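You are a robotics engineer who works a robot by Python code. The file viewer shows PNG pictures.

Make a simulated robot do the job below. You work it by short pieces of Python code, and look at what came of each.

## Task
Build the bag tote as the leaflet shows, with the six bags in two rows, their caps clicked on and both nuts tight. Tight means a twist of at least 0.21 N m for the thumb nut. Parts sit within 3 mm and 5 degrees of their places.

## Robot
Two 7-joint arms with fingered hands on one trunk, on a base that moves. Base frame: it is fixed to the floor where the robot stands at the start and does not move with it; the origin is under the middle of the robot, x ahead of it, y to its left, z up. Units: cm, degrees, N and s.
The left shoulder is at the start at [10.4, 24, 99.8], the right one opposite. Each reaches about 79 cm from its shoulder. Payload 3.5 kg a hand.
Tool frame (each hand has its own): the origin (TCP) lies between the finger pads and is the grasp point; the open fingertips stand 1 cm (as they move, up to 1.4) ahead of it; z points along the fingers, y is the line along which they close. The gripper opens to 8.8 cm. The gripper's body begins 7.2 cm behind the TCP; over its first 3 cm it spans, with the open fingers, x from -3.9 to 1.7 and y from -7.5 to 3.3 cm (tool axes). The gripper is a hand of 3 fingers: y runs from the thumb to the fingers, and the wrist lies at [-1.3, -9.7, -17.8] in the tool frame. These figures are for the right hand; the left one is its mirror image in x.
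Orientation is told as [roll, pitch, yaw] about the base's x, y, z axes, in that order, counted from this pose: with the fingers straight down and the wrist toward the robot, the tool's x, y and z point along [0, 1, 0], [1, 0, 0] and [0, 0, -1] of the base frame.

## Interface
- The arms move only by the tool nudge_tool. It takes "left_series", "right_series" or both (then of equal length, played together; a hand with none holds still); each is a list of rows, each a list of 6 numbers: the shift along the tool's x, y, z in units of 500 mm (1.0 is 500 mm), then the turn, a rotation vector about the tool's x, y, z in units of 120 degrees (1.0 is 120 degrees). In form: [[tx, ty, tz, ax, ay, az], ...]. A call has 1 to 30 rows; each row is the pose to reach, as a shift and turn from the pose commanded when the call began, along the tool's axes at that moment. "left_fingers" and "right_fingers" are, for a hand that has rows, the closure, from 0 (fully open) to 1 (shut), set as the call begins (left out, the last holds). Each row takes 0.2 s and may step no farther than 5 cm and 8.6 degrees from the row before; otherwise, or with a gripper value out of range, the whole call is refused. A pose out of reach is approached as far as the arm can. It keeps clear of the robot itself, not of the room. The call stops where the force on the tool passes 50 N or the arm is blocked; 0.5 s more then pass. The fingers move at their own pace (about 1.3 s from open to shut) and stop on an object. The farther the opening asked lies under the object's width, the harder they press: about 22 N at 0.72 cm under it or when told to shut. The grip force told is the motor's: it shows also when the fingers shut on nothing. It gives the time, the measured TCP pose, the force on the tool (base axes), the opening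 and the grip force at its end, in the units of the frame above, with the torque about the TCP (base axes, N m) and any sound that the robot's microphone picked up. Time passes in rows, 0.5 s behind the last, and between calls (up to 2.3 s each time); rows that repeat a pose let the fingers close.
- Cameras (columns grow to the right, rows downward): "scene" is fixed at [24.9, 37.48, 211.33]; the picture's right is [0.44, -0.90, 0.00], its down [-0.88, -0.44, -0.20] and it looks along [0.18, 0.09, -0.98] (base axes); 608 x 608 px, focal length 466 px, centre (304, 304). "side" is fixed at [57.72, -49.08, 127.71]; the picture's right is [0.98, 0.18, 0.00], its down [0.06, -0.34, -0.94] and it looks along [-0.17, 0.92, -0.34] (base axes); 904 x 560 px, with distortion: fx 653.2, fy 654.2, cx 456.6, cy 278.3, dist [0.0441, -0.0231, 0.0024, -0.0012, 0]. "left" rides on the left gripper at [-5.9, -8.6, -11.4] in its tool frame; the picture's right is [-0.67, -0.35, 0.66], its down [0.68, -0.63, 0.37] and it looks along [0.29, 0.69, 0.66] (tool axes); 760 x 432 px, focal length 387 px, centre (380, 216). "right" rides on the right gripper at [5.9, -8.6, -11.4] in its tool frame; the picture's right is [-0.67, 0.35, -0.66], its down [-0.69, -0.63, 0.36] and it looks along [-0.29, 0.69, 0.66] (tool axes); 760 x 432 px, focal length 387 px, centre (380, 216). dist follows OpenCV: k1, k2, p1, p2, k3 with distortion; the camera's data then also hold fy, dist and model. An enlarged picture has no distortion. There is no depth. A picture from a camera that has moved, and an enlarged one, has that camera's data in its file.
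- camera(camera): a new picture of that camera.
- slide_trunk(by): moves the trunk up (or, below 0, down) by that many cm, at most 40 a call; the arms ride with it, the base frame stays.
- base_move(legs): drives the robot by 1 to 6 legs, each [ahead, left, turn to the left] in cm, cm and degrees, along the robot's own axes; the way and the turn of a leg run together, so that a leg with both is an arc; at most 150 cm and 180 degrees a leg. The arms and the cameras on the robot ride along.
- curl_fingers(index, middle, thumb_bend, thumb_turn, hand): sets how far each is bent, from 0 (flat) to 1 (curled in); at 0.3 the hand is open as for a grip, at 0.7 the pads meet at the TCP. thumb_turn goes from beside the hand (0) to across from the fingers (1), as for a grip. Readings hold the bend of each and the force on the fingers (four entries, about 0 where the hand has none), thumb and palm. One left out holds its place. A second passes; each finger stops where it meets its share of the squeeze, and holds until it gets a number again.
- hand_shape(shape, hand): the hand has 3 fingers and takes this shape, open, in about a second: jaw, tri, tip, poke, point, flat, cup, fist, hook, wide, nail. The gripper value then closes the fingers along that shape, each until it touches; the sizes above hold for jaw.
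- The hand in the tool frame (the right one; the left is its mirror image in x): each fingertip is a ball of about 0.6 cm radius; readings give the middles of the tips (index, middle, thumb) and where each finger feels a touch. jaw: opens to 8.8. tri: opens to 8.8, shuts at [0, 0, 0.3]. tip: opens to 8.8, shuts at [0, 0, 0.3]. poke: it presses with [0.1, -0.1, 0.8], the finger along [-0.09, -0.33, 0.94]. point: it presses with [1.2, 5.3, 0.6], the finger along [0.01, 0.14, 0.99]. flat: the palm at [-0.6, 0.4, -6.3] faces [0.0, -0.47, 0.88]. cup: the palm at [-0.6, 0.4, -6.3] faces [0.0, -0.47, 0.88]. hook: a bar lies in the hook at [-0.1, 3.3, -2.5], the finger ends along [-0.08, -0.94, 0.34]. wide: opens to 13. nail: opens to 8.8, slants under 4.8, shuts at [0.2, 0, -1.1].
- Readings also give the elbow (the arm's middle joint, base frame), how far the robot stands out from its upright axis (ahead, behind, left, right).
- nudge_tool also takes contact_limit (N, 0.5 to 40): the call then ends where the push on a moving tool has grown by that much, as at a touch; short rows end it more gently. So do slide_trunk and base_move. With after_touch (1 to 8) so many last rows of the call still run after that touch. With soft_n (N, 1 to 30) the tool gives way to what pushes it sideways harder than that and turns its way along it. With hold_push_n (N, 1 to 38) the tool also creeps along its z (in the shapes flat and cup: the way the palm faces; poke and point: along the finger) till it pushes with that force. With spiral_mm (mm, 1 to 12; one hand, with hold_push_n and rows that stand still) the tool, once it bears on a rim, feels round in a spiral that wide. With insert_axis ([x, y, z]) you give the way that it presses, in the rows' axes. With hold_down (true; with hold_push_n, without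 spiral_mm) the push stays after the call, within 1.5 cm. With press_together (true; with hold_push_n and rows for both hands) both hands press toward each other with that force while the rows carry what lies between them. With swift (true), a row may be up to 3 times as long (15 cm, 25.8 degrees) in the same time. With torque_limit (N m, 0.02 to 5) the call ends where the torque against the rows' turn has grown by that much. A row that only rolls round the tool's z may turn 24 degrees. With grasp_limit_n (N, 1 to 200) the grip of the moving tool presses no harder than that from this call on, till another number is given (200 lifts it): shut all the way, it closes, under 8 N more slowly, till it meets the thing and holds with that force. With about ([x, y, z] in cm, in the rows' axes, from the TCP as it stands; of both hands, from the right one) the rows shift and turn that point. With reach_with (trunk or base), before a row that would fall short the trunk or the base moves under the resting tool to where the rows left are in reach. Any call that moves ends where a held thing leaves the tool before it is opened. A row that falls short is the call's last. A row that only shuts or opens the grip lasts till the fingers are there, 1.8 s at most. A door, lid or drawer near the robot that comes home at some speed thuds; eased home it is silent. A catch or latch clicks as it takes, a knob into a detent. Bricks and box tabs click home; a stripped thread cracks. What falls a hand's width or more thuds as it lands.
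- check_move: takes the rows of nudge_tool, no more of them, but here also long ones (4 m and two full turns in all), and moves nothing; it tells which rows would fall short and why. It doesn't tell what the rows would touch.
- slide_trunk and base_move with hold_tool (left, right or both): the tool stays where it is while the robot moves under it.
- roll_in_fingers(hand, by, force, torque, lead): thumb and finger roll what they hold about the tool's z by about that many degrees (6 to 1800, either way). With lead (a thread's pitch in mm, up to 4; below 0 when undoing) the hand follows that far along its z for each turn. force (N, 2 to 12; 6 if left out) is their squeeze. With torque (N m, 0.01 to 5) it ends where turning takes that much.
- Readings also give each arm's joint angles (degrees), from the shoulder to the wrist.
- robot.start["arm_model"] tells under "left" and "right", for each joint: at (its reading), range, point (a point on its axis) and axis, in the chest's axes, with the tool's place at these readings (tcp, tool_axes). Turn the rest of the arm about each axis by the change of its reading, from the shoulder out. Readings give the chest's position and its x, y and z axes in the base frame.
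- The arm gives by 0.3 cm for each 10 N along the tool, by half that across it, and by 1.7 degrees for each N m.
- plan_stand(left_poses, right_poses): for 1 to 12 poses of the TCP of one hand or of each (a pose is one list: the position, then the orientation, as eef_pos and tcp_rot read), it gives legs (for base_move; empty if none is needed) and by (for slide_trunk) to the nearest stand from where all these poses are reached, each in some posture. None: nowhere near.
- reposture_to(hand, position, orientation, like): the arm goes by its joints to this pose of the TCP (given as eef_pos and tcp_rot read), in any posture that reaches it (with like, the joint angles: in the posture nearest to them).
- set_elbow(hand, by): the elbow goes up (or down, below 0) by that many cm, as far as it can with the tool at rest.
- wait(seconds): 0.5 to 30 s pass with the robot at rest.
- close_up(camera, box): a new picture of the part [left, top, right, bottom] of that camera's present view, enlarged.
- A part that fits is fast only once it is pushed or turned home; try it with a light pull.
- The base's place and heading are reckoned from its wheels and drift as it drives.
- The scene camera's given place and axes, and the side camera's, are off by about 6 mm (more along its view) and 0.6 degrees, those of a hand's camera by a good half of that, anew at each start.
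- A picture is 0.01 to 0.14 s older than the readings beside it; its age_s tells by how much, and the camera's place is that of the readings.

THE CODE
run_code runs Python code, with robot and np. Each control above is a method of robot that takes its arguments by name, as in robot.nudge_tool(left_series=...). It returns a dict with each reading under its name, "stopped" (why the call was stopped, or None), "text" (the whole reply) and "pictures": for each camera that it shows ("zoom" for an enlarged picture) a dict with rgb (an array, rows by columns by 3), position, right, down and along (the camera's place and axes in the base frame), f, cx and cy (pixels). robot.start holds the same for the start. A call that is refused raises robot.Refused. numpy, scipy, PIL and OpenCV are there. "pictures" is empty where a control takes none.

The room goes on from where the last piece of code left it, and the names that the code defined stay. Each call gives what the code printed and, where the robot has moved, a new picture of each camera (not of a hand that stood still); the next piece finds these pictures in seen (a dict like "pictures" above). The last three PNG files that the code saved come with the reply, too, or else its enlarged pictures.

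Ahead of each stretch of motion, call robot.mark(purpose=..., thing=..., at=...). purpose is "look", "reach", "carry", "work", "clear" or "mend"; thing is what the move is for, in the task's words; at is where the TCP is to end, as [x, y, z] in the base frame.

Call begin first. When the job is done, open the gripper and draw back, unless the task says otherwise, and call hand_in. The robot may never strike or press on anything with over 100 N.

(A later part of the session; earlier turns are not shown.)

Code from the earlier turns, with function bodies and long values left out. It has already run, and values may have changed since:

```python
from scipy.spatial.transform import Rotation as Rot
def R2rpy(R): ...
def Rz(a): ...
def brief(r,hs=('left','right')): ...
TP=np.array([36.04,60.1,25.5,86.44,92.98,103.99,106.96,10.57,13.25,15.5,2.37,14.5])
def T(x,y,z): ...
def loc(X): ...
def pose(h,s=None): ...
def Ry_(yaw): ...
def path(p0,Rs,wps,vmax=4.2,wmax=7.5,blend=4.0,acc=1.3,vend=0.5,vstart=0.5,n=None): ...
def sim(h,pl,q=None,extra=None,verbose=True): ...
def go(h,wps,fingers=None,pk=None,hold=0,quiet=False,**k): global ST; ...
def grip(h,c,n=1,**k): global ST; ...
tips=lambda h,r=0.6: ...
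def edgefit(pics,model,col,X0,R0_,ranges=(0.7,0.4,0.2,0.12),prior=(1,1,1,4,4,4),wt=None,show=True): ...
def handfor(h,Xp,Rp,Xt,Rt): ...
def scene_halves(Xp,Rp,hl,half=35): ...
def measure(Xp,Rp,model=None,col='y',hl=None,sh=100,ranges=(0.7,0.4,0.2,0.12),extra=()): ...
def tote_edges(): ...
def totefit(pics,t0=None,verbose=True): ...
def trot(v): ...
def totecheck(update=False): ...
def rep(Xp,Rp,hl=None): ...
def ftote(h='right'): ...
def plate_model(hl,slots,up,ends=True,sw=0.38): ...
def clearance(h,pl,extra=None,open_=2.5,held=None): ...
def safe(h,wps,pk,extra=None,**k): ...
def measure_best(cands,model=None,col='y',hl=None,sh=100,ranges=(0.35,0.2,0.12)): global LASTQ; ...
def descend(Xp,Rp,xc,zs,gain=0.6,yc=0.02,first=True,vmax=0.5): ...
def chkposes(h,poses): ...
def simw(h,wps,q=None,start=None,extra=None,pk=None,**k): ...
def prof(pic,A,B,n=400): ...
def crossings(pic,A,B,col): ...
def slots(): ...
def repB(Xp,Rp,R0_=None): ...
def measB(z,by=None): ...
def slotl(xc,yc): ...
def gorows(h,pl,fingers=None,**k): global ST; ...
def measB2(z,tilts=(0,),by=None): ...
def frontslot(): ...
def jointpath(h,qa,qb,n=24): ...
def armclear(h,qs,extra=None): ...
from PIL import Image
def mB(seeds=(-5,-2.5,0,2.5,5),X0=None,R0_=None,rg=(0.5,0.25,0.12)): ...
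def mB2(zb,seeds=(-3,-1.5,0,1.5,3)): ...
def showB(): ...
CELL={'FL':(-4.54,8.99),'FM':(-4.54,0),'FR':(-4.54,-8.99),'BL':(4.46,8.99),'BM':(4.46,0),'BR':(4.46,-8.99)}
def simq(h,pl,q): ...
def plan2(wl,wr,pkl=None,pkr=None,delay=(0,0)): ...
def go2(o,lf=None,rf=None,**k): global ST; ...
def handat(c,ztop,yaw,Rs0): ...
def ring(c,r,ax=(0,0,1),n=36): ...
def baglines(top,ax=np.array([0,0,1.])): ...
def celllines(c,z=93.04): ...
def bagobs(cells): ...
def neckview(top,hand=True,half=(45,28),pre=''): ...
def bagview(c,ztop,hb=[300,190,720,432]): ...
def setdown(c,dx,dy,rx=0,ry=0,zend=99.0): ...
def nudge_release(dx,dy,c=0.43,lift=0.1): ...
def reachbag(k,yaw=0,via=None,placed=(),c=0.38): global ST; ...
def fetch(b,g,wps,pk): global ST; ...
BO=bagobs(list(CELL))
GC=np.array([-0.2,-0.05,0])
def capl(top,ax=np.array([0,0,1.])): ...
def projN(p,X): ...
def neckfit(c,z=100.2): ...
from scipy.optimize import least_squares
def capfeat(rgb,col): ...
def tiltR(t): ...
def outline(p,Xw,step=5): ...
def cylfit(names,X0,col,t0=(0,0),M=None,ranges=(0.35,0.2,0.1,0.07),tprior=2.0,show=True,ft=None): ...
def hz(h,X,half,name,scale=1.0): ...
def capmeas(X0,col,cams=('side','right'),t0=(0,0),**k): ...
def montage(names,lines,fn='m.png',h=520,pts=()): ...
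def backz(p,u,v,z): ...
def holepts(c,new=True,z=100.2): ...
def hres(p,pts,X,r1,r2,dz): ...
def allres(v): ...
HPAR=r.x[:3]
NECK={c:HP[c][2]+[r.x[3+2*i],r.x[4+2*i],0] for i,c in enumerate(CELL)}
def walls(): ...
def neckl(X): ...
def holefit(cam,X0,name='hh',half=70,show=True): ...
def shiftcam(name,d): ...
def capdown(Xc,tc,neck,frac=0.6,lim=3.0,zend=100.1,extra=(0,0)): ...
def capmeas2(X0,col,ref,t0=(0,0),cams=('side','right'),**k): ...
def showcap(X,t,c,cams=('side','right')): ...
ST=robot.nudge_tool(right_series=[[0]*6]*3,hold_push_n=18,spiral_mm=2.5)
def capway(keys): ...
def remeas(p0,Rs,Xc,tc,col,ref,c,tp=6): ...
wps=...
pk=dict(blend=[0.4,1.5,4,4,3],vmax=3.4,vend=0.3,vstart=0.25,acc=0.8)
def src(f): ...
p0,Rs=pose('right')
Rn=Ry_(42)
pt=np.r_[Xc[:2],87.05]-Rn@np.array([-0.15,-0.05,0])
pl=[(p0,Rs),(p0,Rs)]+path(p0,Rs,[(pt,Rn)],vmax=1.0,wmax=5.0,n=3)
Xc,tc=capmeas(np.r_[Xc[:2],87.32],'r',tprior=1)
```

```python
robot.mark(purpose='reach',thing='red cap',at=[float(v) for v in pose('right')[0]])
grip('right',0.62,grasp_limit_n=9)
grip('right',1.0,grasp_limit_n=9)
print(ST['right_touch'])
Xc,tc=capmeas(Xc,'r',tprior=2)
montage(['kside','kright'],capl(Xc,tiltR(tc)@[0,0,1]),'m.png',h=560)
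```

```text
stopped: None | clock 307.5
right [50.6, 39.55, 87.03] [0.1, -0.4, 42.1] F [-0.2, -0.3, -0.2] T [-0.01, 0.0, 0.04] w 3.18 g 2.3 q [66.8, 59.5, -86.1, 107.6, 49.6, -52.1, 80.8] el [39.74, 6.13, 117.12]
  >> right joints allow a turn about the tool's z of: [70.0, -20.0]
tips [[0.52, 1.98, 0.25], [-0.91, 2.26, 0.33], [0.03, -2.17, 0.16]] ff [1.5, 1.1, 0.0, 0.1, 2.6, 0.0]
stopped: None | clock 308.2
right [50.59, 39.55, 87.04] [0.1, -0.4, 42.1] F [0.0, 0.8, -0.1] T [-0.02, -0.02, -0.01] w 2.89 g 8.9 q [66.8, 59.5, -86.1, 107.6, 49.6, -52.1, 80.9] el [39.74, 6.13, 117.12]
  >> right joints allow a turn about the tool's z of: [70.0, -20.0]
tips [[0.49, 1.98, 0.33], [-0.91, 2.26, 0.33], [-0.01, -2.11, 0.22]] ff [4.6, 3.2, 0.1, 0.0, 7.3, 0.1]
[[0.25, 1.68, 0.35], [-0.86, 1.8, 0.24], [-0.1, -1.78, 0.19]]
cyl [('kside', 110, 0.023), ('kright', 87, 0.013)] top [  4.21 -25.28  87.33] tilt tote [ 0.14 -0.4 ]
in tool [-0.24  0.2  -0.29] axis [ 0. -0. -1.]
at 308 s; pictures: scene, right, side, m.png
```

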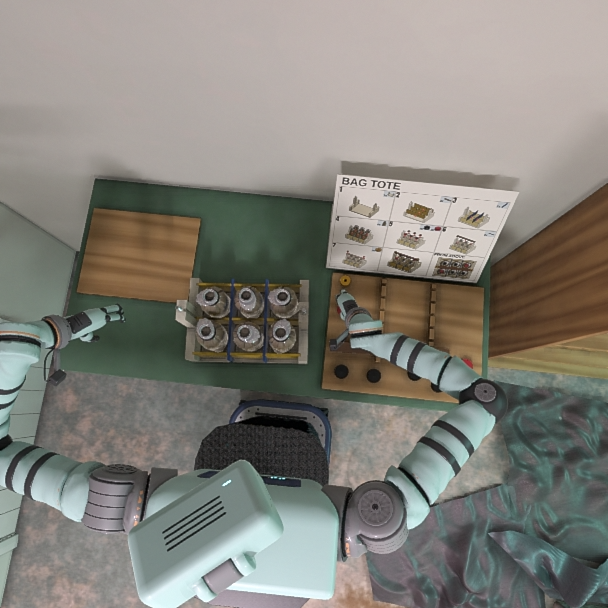

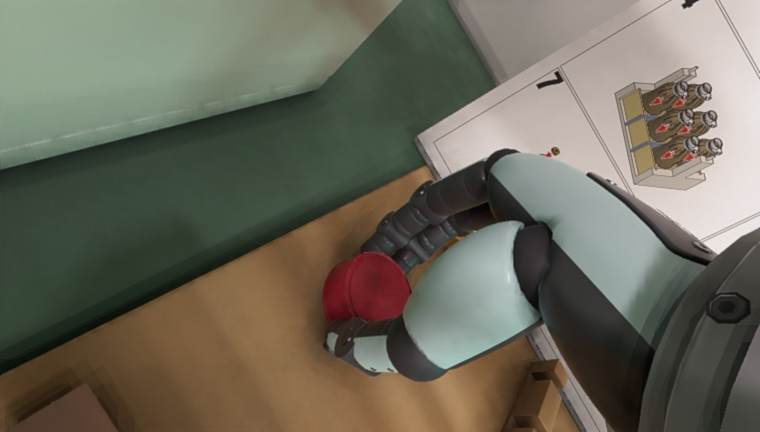

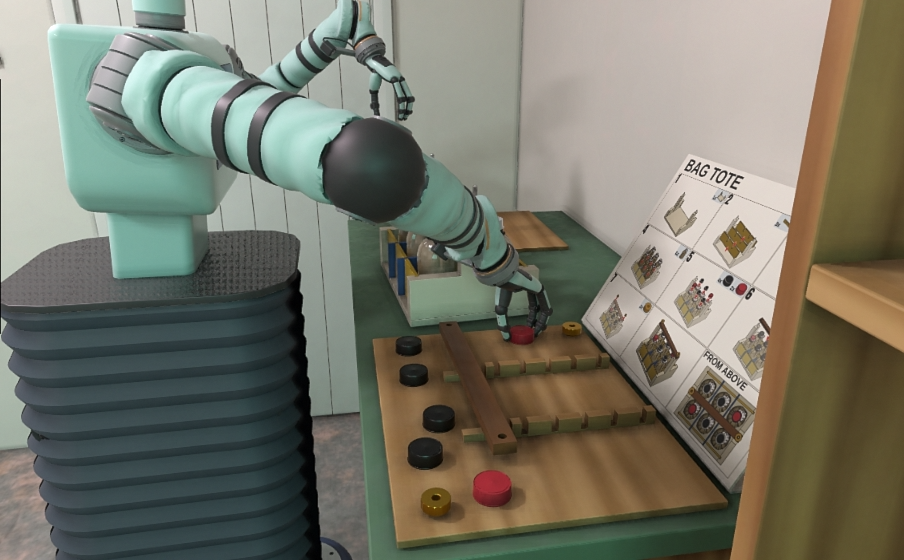

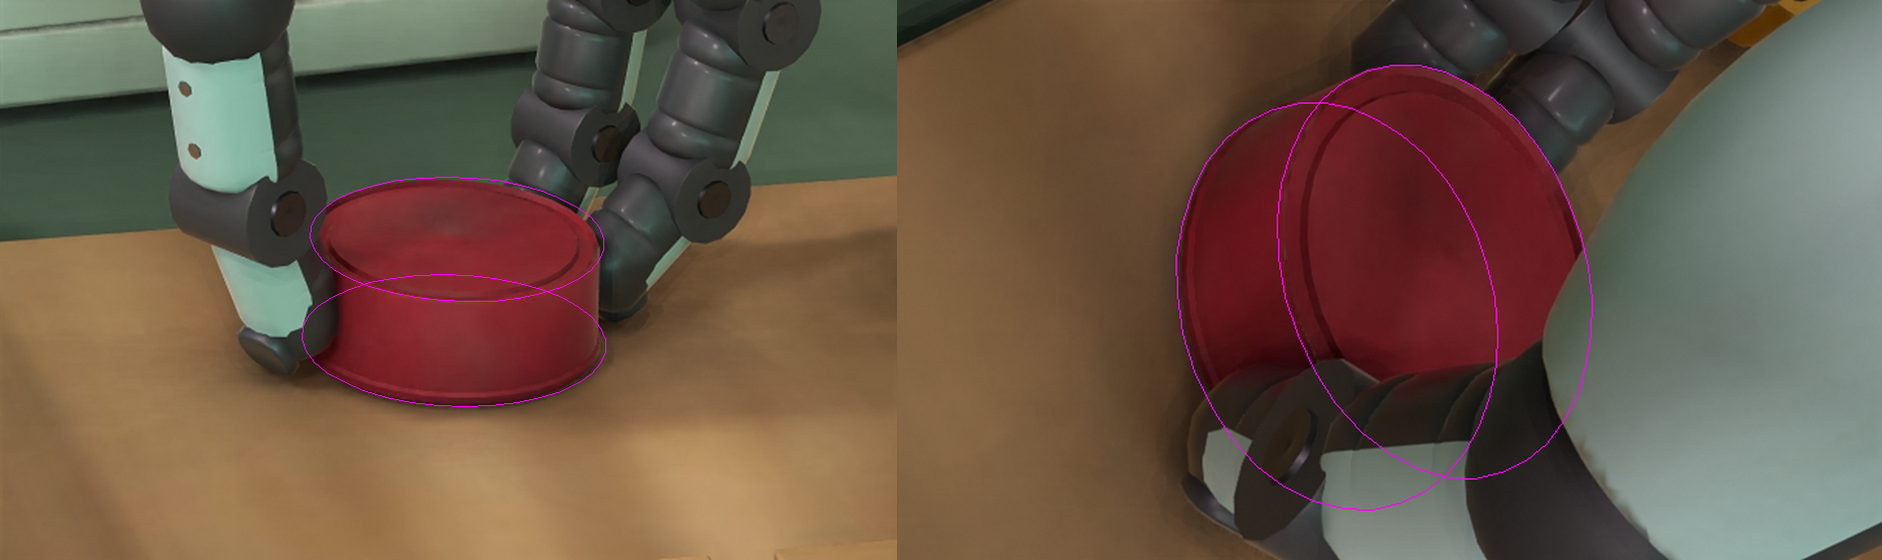

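```python
def intool(Xc,tc):
    p0,Rs=pose('right'); ax=Rs.T@(tiltR(tc)@[0,0,1]); return Rs.T@(Xc-p0)-1.42*ax, ax     # bottom centre, axis (tool)
def hookpose(N,yaw,CT,du,dz,al,dv=0.0):
    b,ax=CT; u=np.array([np.cos(np.radians(yaw)),np.sin(np.radians(yaw)),0]); v=np.cross([0,0,1],u)
    Rl=Ry_(yaw); a0=Rl@ax; k=np.cross(a0,[0,0,1]); Rl=Rot.from_rotvec(k*np.arcsin(np.linalg.norm(k))/max(np.linalg.norm(k),1e-9)).as_matrix()@Rl
    Rt=Rot.from_rotvec(np.radians(al)*v).as_matrix()@Rl
    return (N+du*u+dv*v+[0,0,dz]-Rt@b, Rt)
CT=intool(Xc,tc); CT=(CT[0]*[1,0.6,1],np.array([0,0,-1.0])); print(CT)
NB=NECK['BR']-[0,0,0.03]; yaw=36
hp=hookpose(NB,yaw,CT,0.3,0.75,10); print(hp[0],R2rpy(hp[1]),hp[1])
p0,Rs=pose('right')
wps=[(p0+[0,0,5],Rs),(T(10.0,-20.5,100.5),Ry_(40)),(T(10.3,-12.0,104.0),hp[1]),(hp[0]+[0.3,0.2,2.4],hp[1]),hp]
pk=dict(blend=[3,4,3,1.5],vmax=3.6,vend=0.3,vstart=0.4,acc=0.9)
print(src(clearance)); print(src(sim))
safe('right',wps,pk,extra=BO)
```

```text
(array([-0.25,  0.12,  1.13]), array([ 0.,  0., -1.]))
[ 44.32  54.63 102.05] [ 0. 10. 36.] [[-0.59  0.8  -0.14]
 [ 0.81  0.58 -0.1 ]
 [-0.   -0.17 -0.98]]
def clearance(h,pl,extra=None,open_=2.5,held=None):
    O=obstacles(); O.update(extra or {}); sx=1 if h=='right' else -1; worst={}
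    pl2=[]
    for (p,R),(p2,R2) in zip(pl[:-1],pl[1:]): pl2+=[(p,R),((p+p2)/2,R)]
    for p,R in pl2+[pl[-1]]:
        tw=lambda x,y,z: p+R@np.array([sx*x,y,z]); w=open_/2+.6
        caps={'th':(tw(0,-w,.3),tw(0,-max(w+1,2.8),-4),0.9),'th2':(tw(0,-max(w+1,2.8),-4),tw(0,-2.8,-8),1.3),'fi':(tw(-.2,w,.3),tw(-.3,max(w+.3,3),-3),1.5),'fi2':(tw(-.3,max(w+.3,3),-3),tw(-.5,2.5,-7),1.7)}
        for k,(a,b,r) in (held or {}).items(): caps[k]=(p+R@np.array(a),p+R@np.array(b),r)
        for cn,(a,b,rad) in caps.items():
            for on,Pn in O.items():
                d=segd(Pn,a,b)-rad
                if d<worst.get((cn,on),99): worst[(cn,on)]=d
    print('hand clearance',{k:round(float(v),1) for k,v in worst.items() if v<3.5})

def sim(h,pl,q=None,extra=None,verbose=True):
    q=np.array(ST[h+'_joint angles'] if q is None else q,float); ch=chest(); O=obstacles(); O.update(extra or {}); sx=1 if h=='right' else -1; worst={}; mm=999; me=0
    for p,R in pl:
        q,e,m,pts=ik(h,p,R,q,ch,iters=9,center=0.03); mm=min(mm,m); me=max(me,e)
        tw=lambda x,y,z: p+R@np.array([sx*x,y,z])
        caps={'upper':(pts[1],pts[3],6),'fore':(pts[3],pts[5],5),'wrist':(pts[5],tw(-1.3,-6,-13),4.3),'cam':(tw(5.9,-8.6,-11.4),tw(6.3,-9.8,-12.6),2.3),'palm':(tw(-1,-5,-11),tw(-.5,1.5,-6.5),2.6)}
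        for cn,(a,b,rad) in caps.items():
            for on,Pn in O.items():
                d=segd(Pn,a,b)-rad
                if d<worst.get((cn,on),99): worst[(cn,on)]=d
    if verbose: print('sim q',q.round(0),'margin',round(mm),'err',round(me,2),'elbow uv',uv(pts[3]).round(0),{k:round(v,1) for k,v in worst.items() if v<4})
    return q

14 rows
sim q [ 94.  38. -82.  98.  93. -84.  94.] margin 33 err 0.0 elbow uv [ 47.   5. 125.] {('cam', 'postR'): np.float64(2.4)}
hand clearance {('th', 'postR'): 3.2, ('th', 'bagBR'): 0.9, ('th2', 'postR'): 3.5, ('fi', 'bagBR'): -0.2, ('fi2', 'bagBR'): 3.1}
at 308 s; pictures: none, as the robot has not moved
```

```python
robot.mark(purpose='carry',thing='red cap',at=[float(v) for v in hp[0]])
go('right',wps,pk=pk)
p0,Rs=pose('right'); print(p0-hp[0])
ax=Rs@CT[1]; X0=p0+Rs@CT[0]+1.42*ax
ref=lambda:holefit('right',NECK['BM'])
Xc,tc=capmeas2(X0,'r',ref,t0=np.degrees([-ax[1],ax[0]]),tprior=2); showcap(Xc,tc,'BR')
print('pred',loc(X0),intool(Xc,tc))
```

```text
stopped: None | clock 311.3
right [44.25, 54.66, 101.97] [0.0, 9.9, 35.9] F [-0.1, 0.3, 0.5] T [-0.01, 0.0, 0.01] w 2.96 g 9.1 q [97.8, 38.6, -87.1, 99.1, 93.3, -78.9, 95.2] el [41.69, 21.5, 127.34]
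  >> right joints allow a turn about the tool's z of: [90.0, -130.0]
[-0.07  0.03 -0.08]
hole 88 0.002 seen minus known [-0.09  0.07 -0.02]
cyl [('kside', 68, 0.009), ('kright', 65, 0.034)] top [  5.04  -9.21 102.43] tilt tote [-0.12  9.96]
cap bottom minus neck [ 0.18 -0.1   0.85]
pred [  5.11  -8.96 102.24] (array([-0.45, -0.02,  0.96]), array([-0.03, -0.  , -1.  ]))
at 311 s; pictures: scene, right, side, m.png
```

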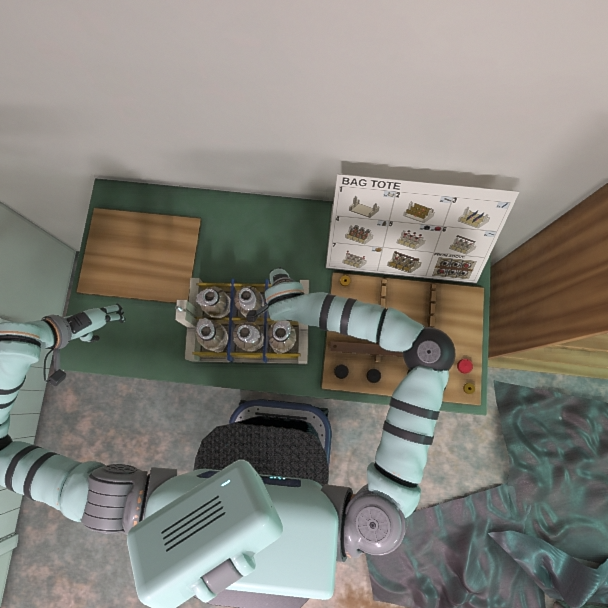

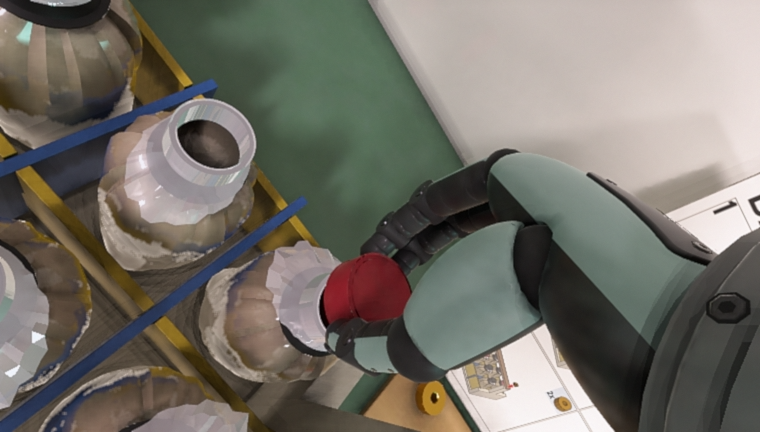

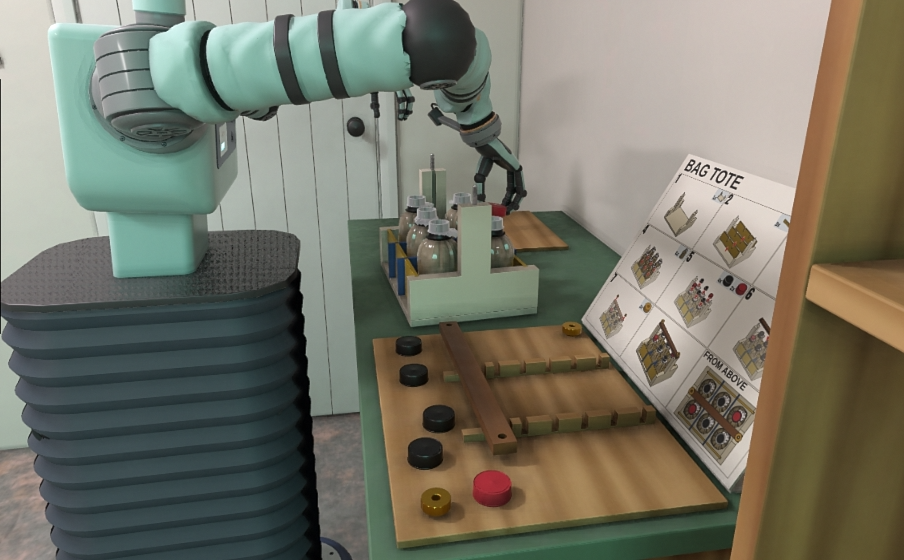

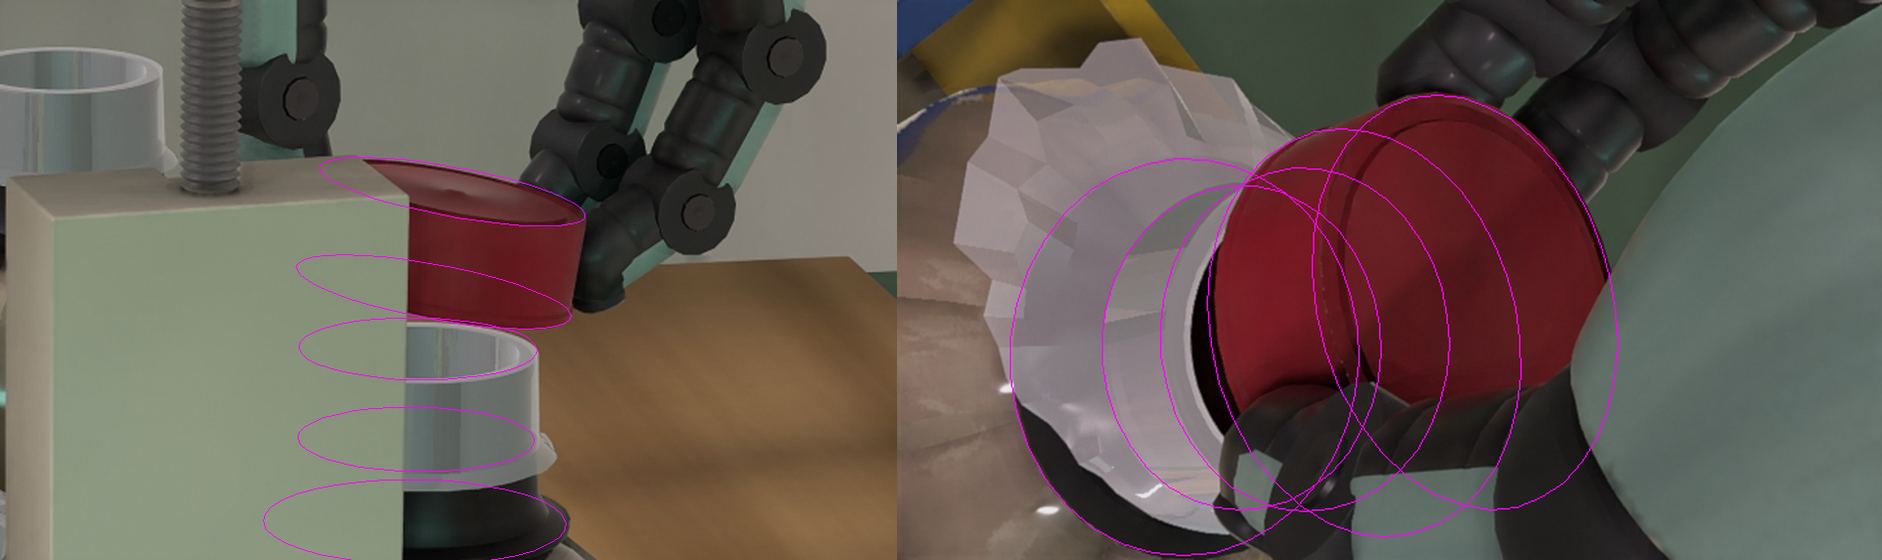

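```python
def hookrel(N,yaw,Xc,tc):
    u=np.array([np.cos(np.radians(yaw)),np.sin(np.radians(yaw)),0]); v=np.cross([0,0,1],u); ax=tiltR(tc)@[0,0,1]; d=Xc-1.42*ax-N
    print('du %.2f dv %.2f dz %.2f  tilt u %.1f v %.1f'%(d@u,d@v,d[2],np.degrees(ax@u),np.degrees(ax@v)))
def cappose(N,yaw,Xc,tc,du,dz,al,dv=0.0):
    """TCP pose (in the frame of the present reading) that brings the cap's bottom centre to N+du*u+dz*z, tilted al toward u"""
    p0,Rs=pose('right'); u=np.array([np.cos(np.radians(yaw)),np.sin(np.radians(yaw)),0]); v=np.cross([0,0,1],u)
    a0=tiltR(tc)@[0,0,1]; B=Xc-1.42*a0; a1=np.sin(np.radians(al))*u+[0,0,np.cos(np.radians(al))]
    k=np.cross(a0,a1); Rq=Rot.from_rotvec(k*np.arcsin(np.linalg.norm(k))/max(np.linalg.norm(k),1e-9)).as_matrix()
    return (N+du*u+dv*v+[0,0,dz]+Rq@(p0-B), Rq@Rs)
NB=NECK['BR']-[0,0,0.04]
hookrel(NB,yaw,Xc,tc)
p0,Rs=pose('right')
pl=[cappose(NB,yaw,Xc,tc,0.3,0.55,10,-0.02),cappose(NB,yaw,Xc,tc,0.32,0.25,10),cappose(NB,yaw,Xc,tc,0.32,0.12,10)]
robot.mark(purpose='work',thing='red cap',at=[float(v) for v in pl[-1][0]-[0,0,1.3]])
gorows('right',pl); brief(ST,('right',))
print('read move',pose('right')[0]-p0,'asked',pl[-1][0]-p0)
Xc,tc=remeas(p0,Rs,Xc,tc,'r',ref,'BR',tp=2); hookrel(NB,yaw,Xc,tc)
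```

```text
du 0.16 dv -0.13 dz 0.87  tilt u 9.8 v -1.6
stopped: None | clock 312.2
right [44.27, 54.92, 101.29] [-1.6, 10.4, 36.2] F [-0.2, -0.7, -0.9] T [-0.03, 0.03, -0.02] w 2.96 g 9.1 q [97.8, 37.0, -87.8, 97.6, 93.1, -79.6, 94.7] el [41.48, 22.48, 127.29]
  >> right joints allow a turn about the tool's z of: [90.0, -130.0]
read move [ 0.02  0.26 -0.68] asked [ 0.04  0.23 -0.76]
hole 88 0.002 seen minus known [0.15 0.09 0.03]
cyl [('kside', 67, 0.014), ('kright', 84, 0.016)] top [  5.25  -8.99 101.74] tilt tote [-1.39 11.09]
cap bottom minus neck [0.36 0.09 0.17]
du 0.36 dv 0.02 dz 0.19  tilt u 11.1 v -0.5
at 312 s; pictures: scene, right, side, m.png
```

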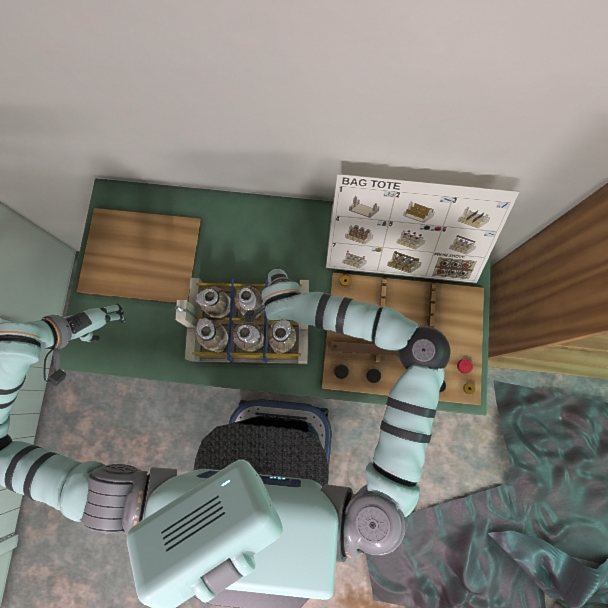

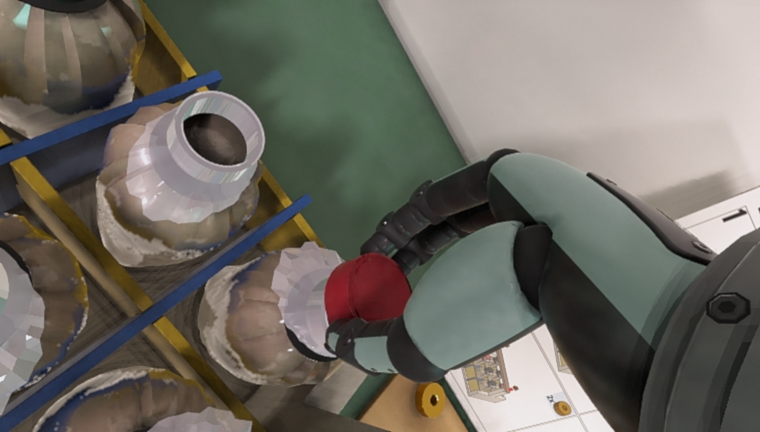

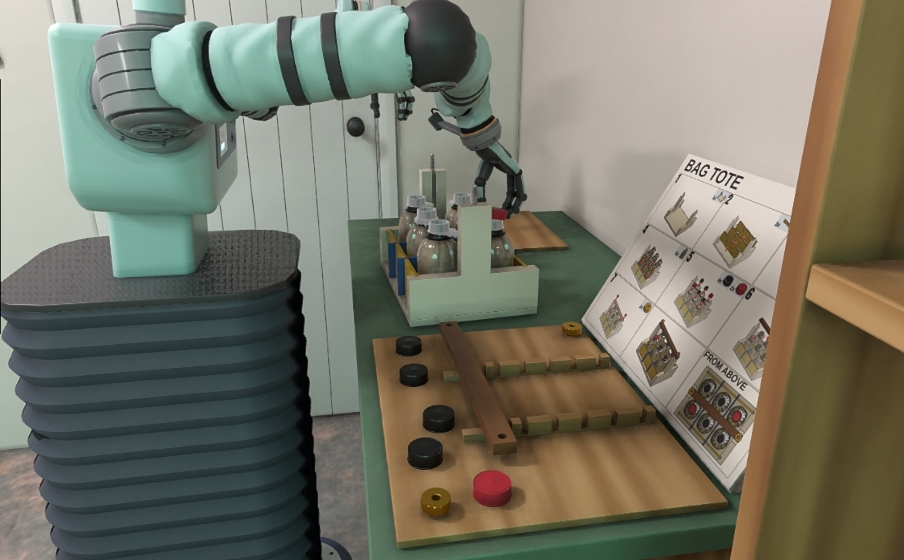

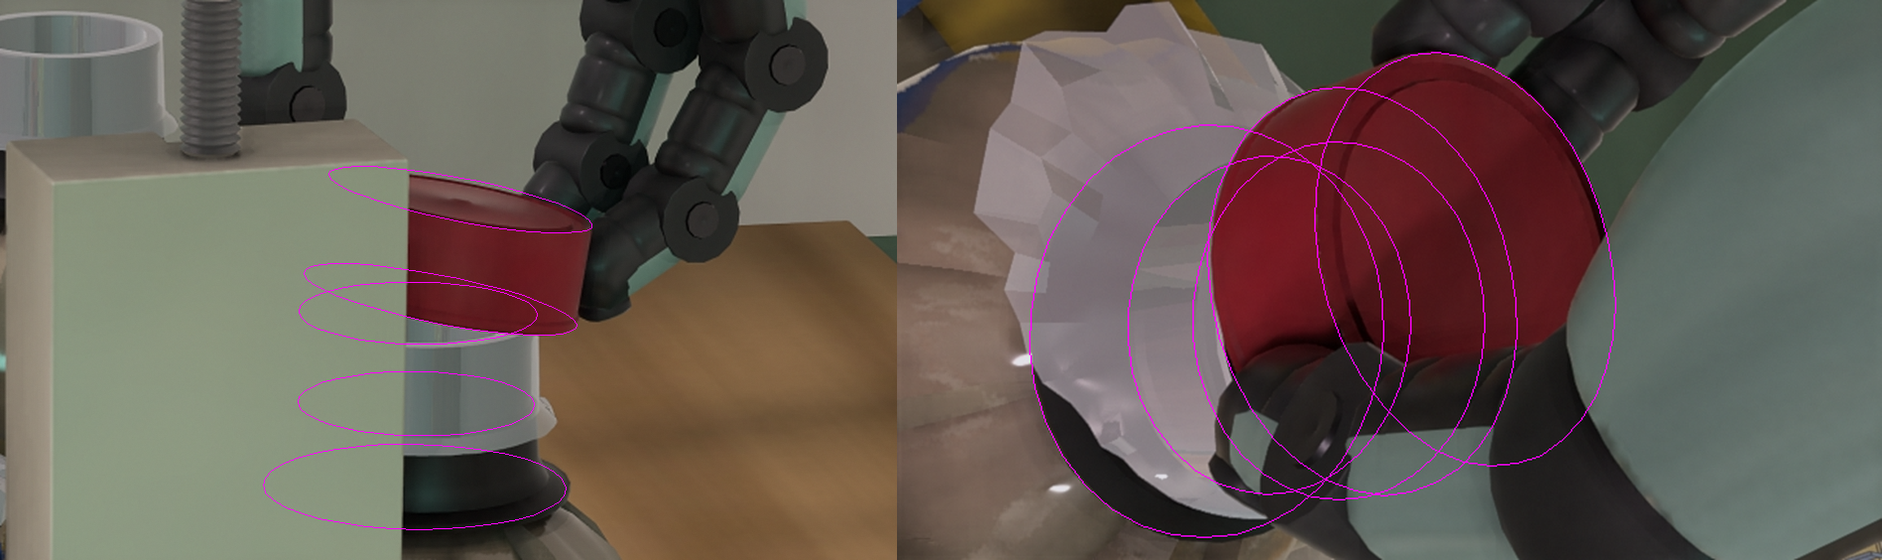

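```python
p0,Rs=pose('right')
pl=[cappose(NB,yaw,Xc,tc,0.22,0.07,11),cappose(NB,yaw,Xc,tc,0.0,0.05,11),cappose(NB,yaw,Xc,tc,-0.17,0.04,11)]
gorows('right',pl); brief(ST,('right',))
print('read move',pose('right')[0]-p0,'asked',pl[-1][0]-p0)
Xc,tc=remeas(p0,Rs,Xc,tc,'r',ref,'BR',tp=2); hookrel(NB,yaw,Xc,tc)
```

```text
stopped: None | clock 313.9
right [43.87, 54.44, 101.03] [-2.2, 10.1, 36.0] F [-0.4, -0.2, 0.4] T [0.01, 0.0, -0.01] w 2.96 g 9.0 q [97.9, 37.5, -88.4, 99.6, 92.1, -80.1, 96.6] el [41.82, 22.35, 127.31]
  >> right joints allow a turn about the tool's z of: [90.0, -130.0]
read move [-0.4  -0.48 -0.26] asked [-0.42 -0.33 -0.15]
hole 87 0.002 seen minus known [ 0.13  0.07 -0.14]
cyl [('kside', 52, 0.01), ('kright', 82, 0.011)] top [  4.64  -9.21 101.5 ] tilt tote [-0.8  11.11]
cap bottom minus neck [-0.25 -0.12 -0.07]
du -0.27 dv -0.08 dz -0.05  tilt u 11.0 v -1.1
at 314 s; pictures: scene, right, side, m.png
```

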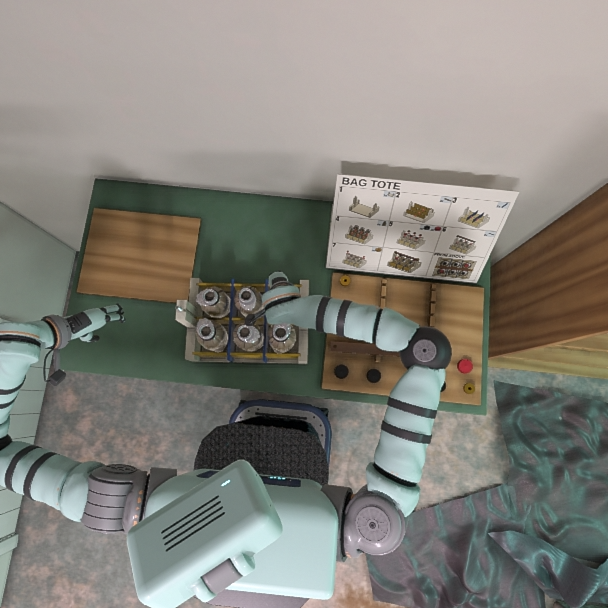

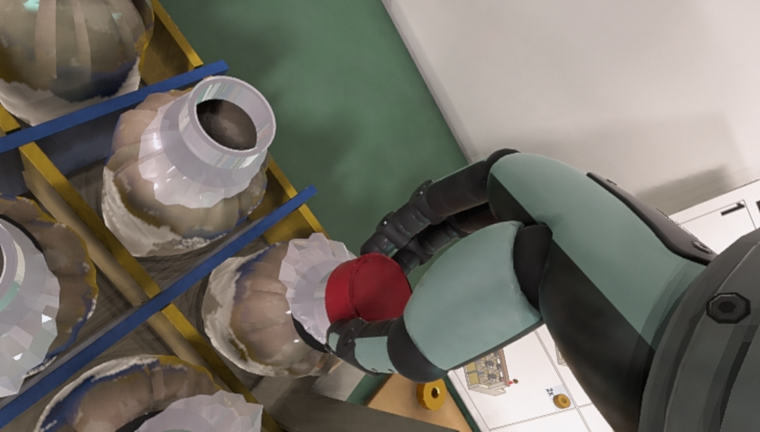

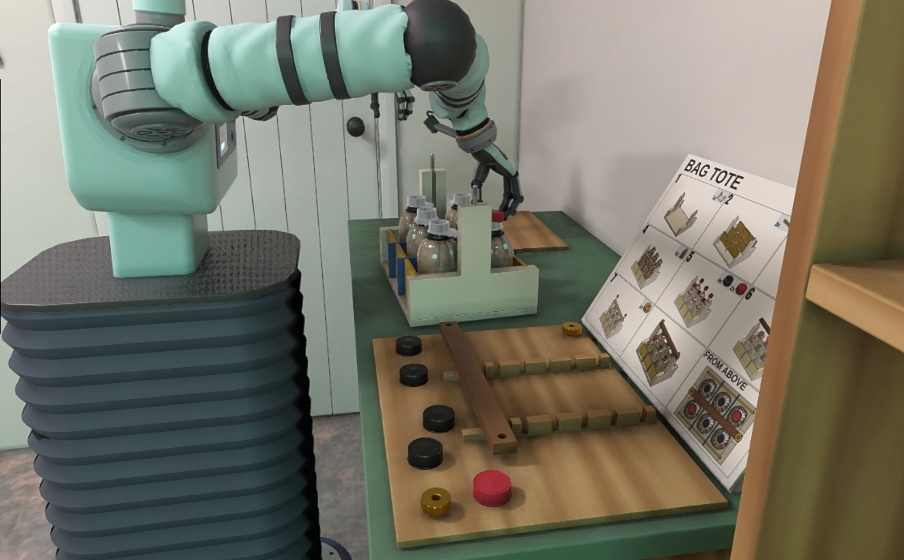

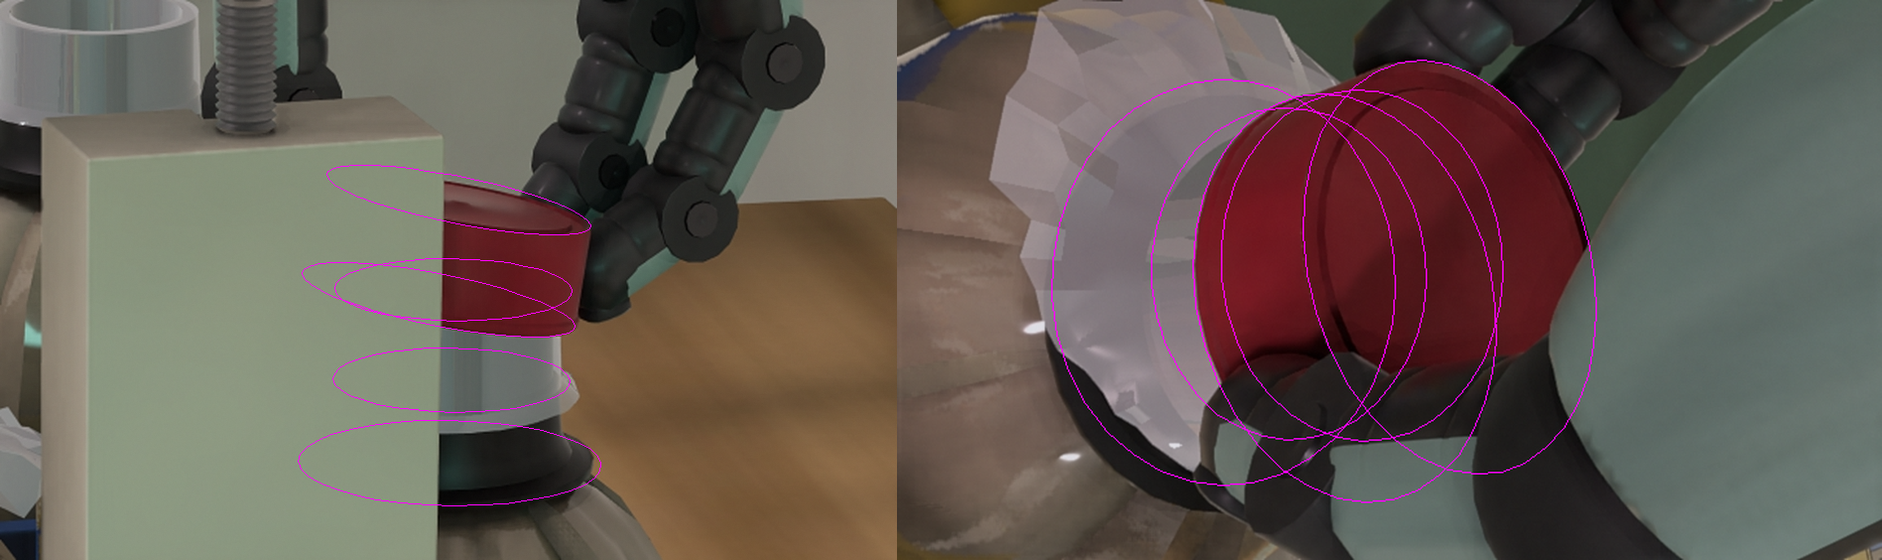

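```python
p0,Rs=pose('right')
seq=[(-0.27,-0.2,7.5,-0.08),(-0.26,-0.38,4,-0.06),(-0.22,-0.58,1,-0.04),(-0.14,-0.8,0,-0.02),(-0.08,-1.05,0,0),(-0.08,-1.3,0,0)]
pl=[cappose(NB,yaw,Xc,tc,*s) for s in seq]
gorows('right',pl,contact_limit=4); brief(ST,('right',))
print('read move',pose('right')[0]-p0,'asked',pl[-1][0]-p0, ST['right_finger forces'])
Xc,tc=remeas(p0,Rs,Xc,tc,'r',ref,'BR',tp=3); hookrel(NB,yaw,Xc,tc)
```

```text
stopped: None | clock 315.5
right [43.7, 54.55, 99.87] [-3.3, -0.9, 36.0] F [-0.1, 0.1, 2.5] T [-0.02, 0.03, 0.0] w 2.97 g 9.2 q [97.4, 38.4, -91.7, 107.6, 75.7, -79.9, 109.4] el [41.98, 21.89, 126.49]
  >> right joints allow a turn about the tool's z of: [80.0, -160.0] | heard: snap
read move [-0.17  0.11 -1.16] asked [-0.05  0.08 -1.24] [4.0, 4.0, 0.1, 0.1, 8.0, 0.0]
hole 75 0.004 seen minus known [ 0.07 -0.01 -0.23]
cyl [('kside', 58, 0.014), ('kright', 85, 0.025)] top [  4.51  -9.18 100.57] tilt tote [0.3 1.2]
cap bottom minus neck [-0.14 -0.07 -1.03]
du -0.15 dv -0.04 dz -1.01  tilt u 1.1 v -0.5
at 315 s; pictures: scene, right, side, m.png
```

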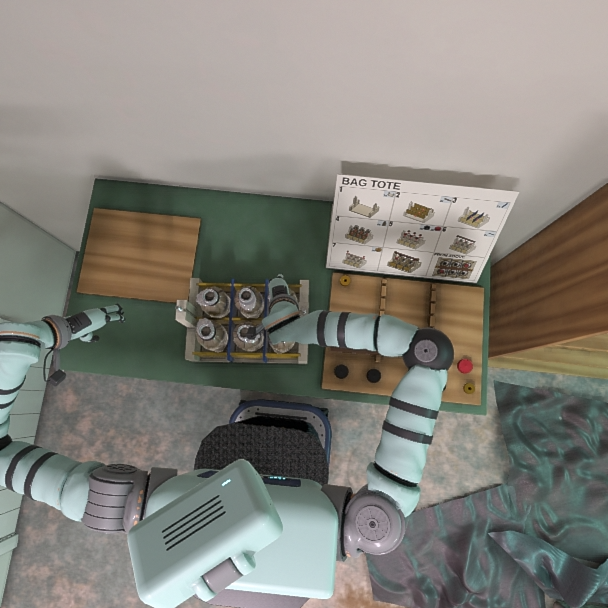

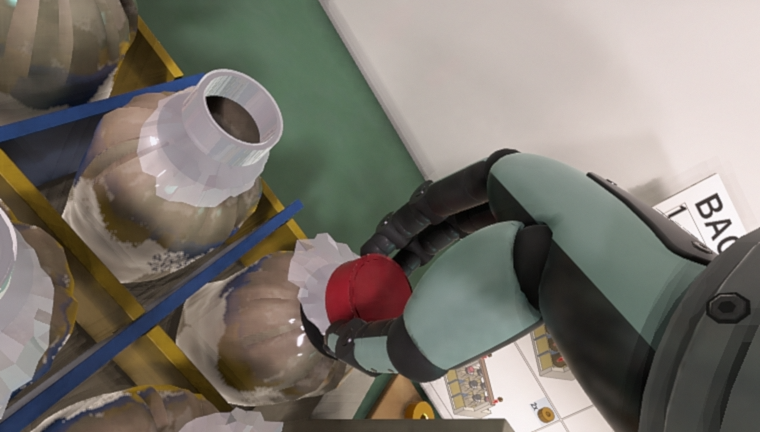

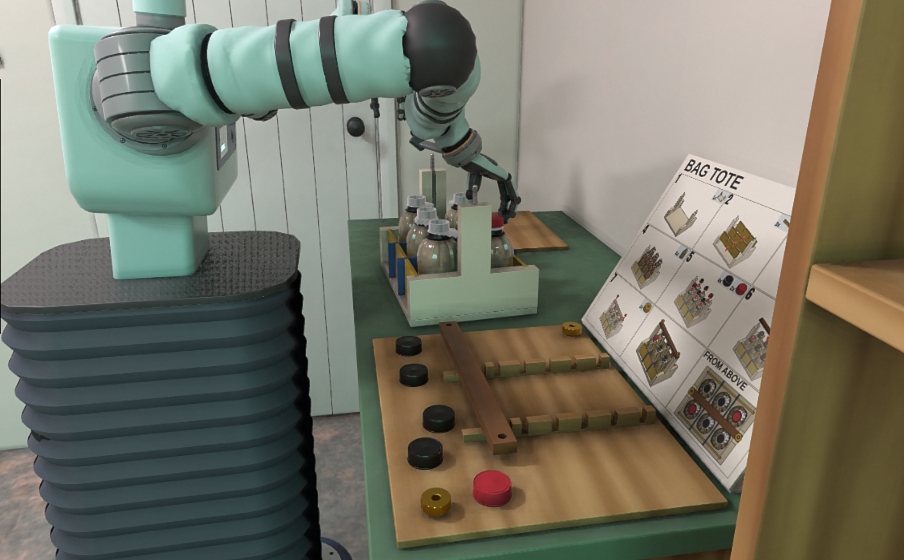

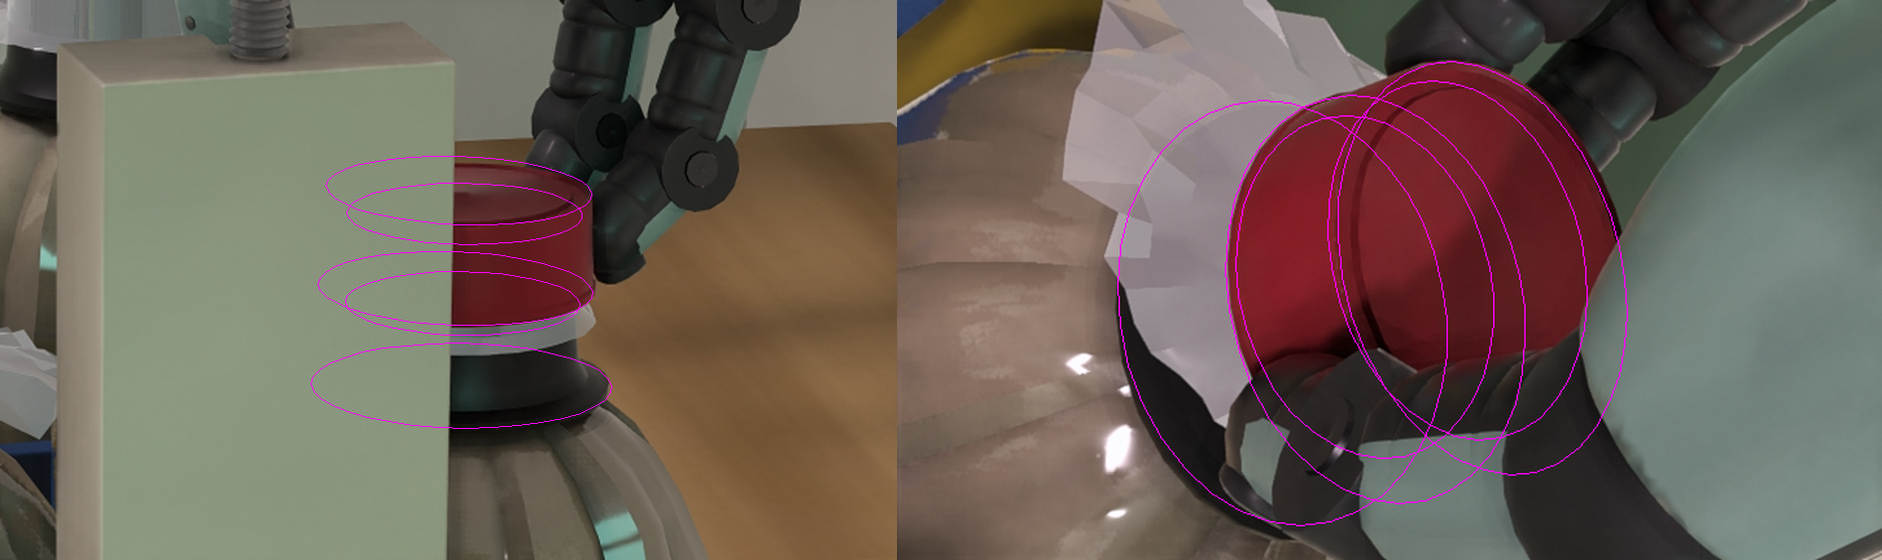

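```python
p0,Rs=pose('right')
gorows('right',[(p0-[0,0,0.15],Rs),(p0-[0,0,0.3],Rs),(p0-[0,0,0.3],Rs),(p0-[0,0,0.3],Rs)]); brief(ST,('right',))
Xc,tc=remeas(p0,Rs,Xc+[0,0,0.15],tc,'r',ref,'BR',tp=2); hookrel(NB,yaw,Xc,tc)
Image.open('m.png').save('m0.png')
p0,Rs=pose('right'); d=Rz(TP[2])@np.array([-0.03,0.15,0])
gorows('right',[(p0+[0,0,0.35],Rs),(p0+[0,0,0.7],Rs),(p0+d+[0,0,0.9],Rs),(p0+d+[0,0,0.9],Rs),(p0+d+[0,0,0.9],Rs)]); brief(ST,('right',))
Xc,tc=remeas(p0,Rs,Xc-[0,0,0.4],tc,'r',ref,'BR',tp=2); hookrel(NB,yaw,Xc,tc)
```

```text
stopped: None | clock 316.3
right [43.77, 54.54, 99.86] [-3.3, -0.9, 36.0] F [0.4, 0.2, 7.4] T [-0.02, 0.04, 0.02] w 2.96 g 8.5 q [97.2, 38.3, -91.7, 107.3, 75.5, -79.8, 109.3] el [42.09, 21.68, 126.67]
  >> right joints allow a turn about the tool's z of: [80.0, -160.0]
hole 68 0.003 seen minus known [ 0.01 -0.05 -0.28]
cyl [('kside', 57, 0.012), ('kright', 84, 0.019)] top [  4.52  -9.23 100.51] tilt tote [1.01 1.46]
cap bottom minus neck [-0.14 -0.09 -1.09]
du -0.15 dv -0.07 dz -1.07  tilt u 1.3 v -1.2
stopped: None | clock 317.5
right [43.78, 54.66, 100.4] [-3.3, -0.9, 36.0] F [0.6, -0.6, -4.0] T [-0.01, 0.02, -0.03] w 2.93 g 8.8 q [98.0, 38.5, -91.4, 108.0, 76.3, -80.5, 109.8] el [42.03, 21.93, 127.35]
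  >> right joints allow a turn about the tool's z of: [80.0, -150.0]
hole 79 0.002 seen minus known [ 0.17  0.06 -0.19]
cyl [('kside', 60, 0.014), ('kright', 86, 0.015)] top [  4.43  -9.06 100.91] tilt tote [ 1.16 -0.14]
cap bottom minus neck [-0.18  0.08 -0.69]
du -0.17 dv 0.11 dz -0.67  tilt u -0.3 v -1.1
at 318 s; pictures: scene, right, side, m0.png, m.png
```

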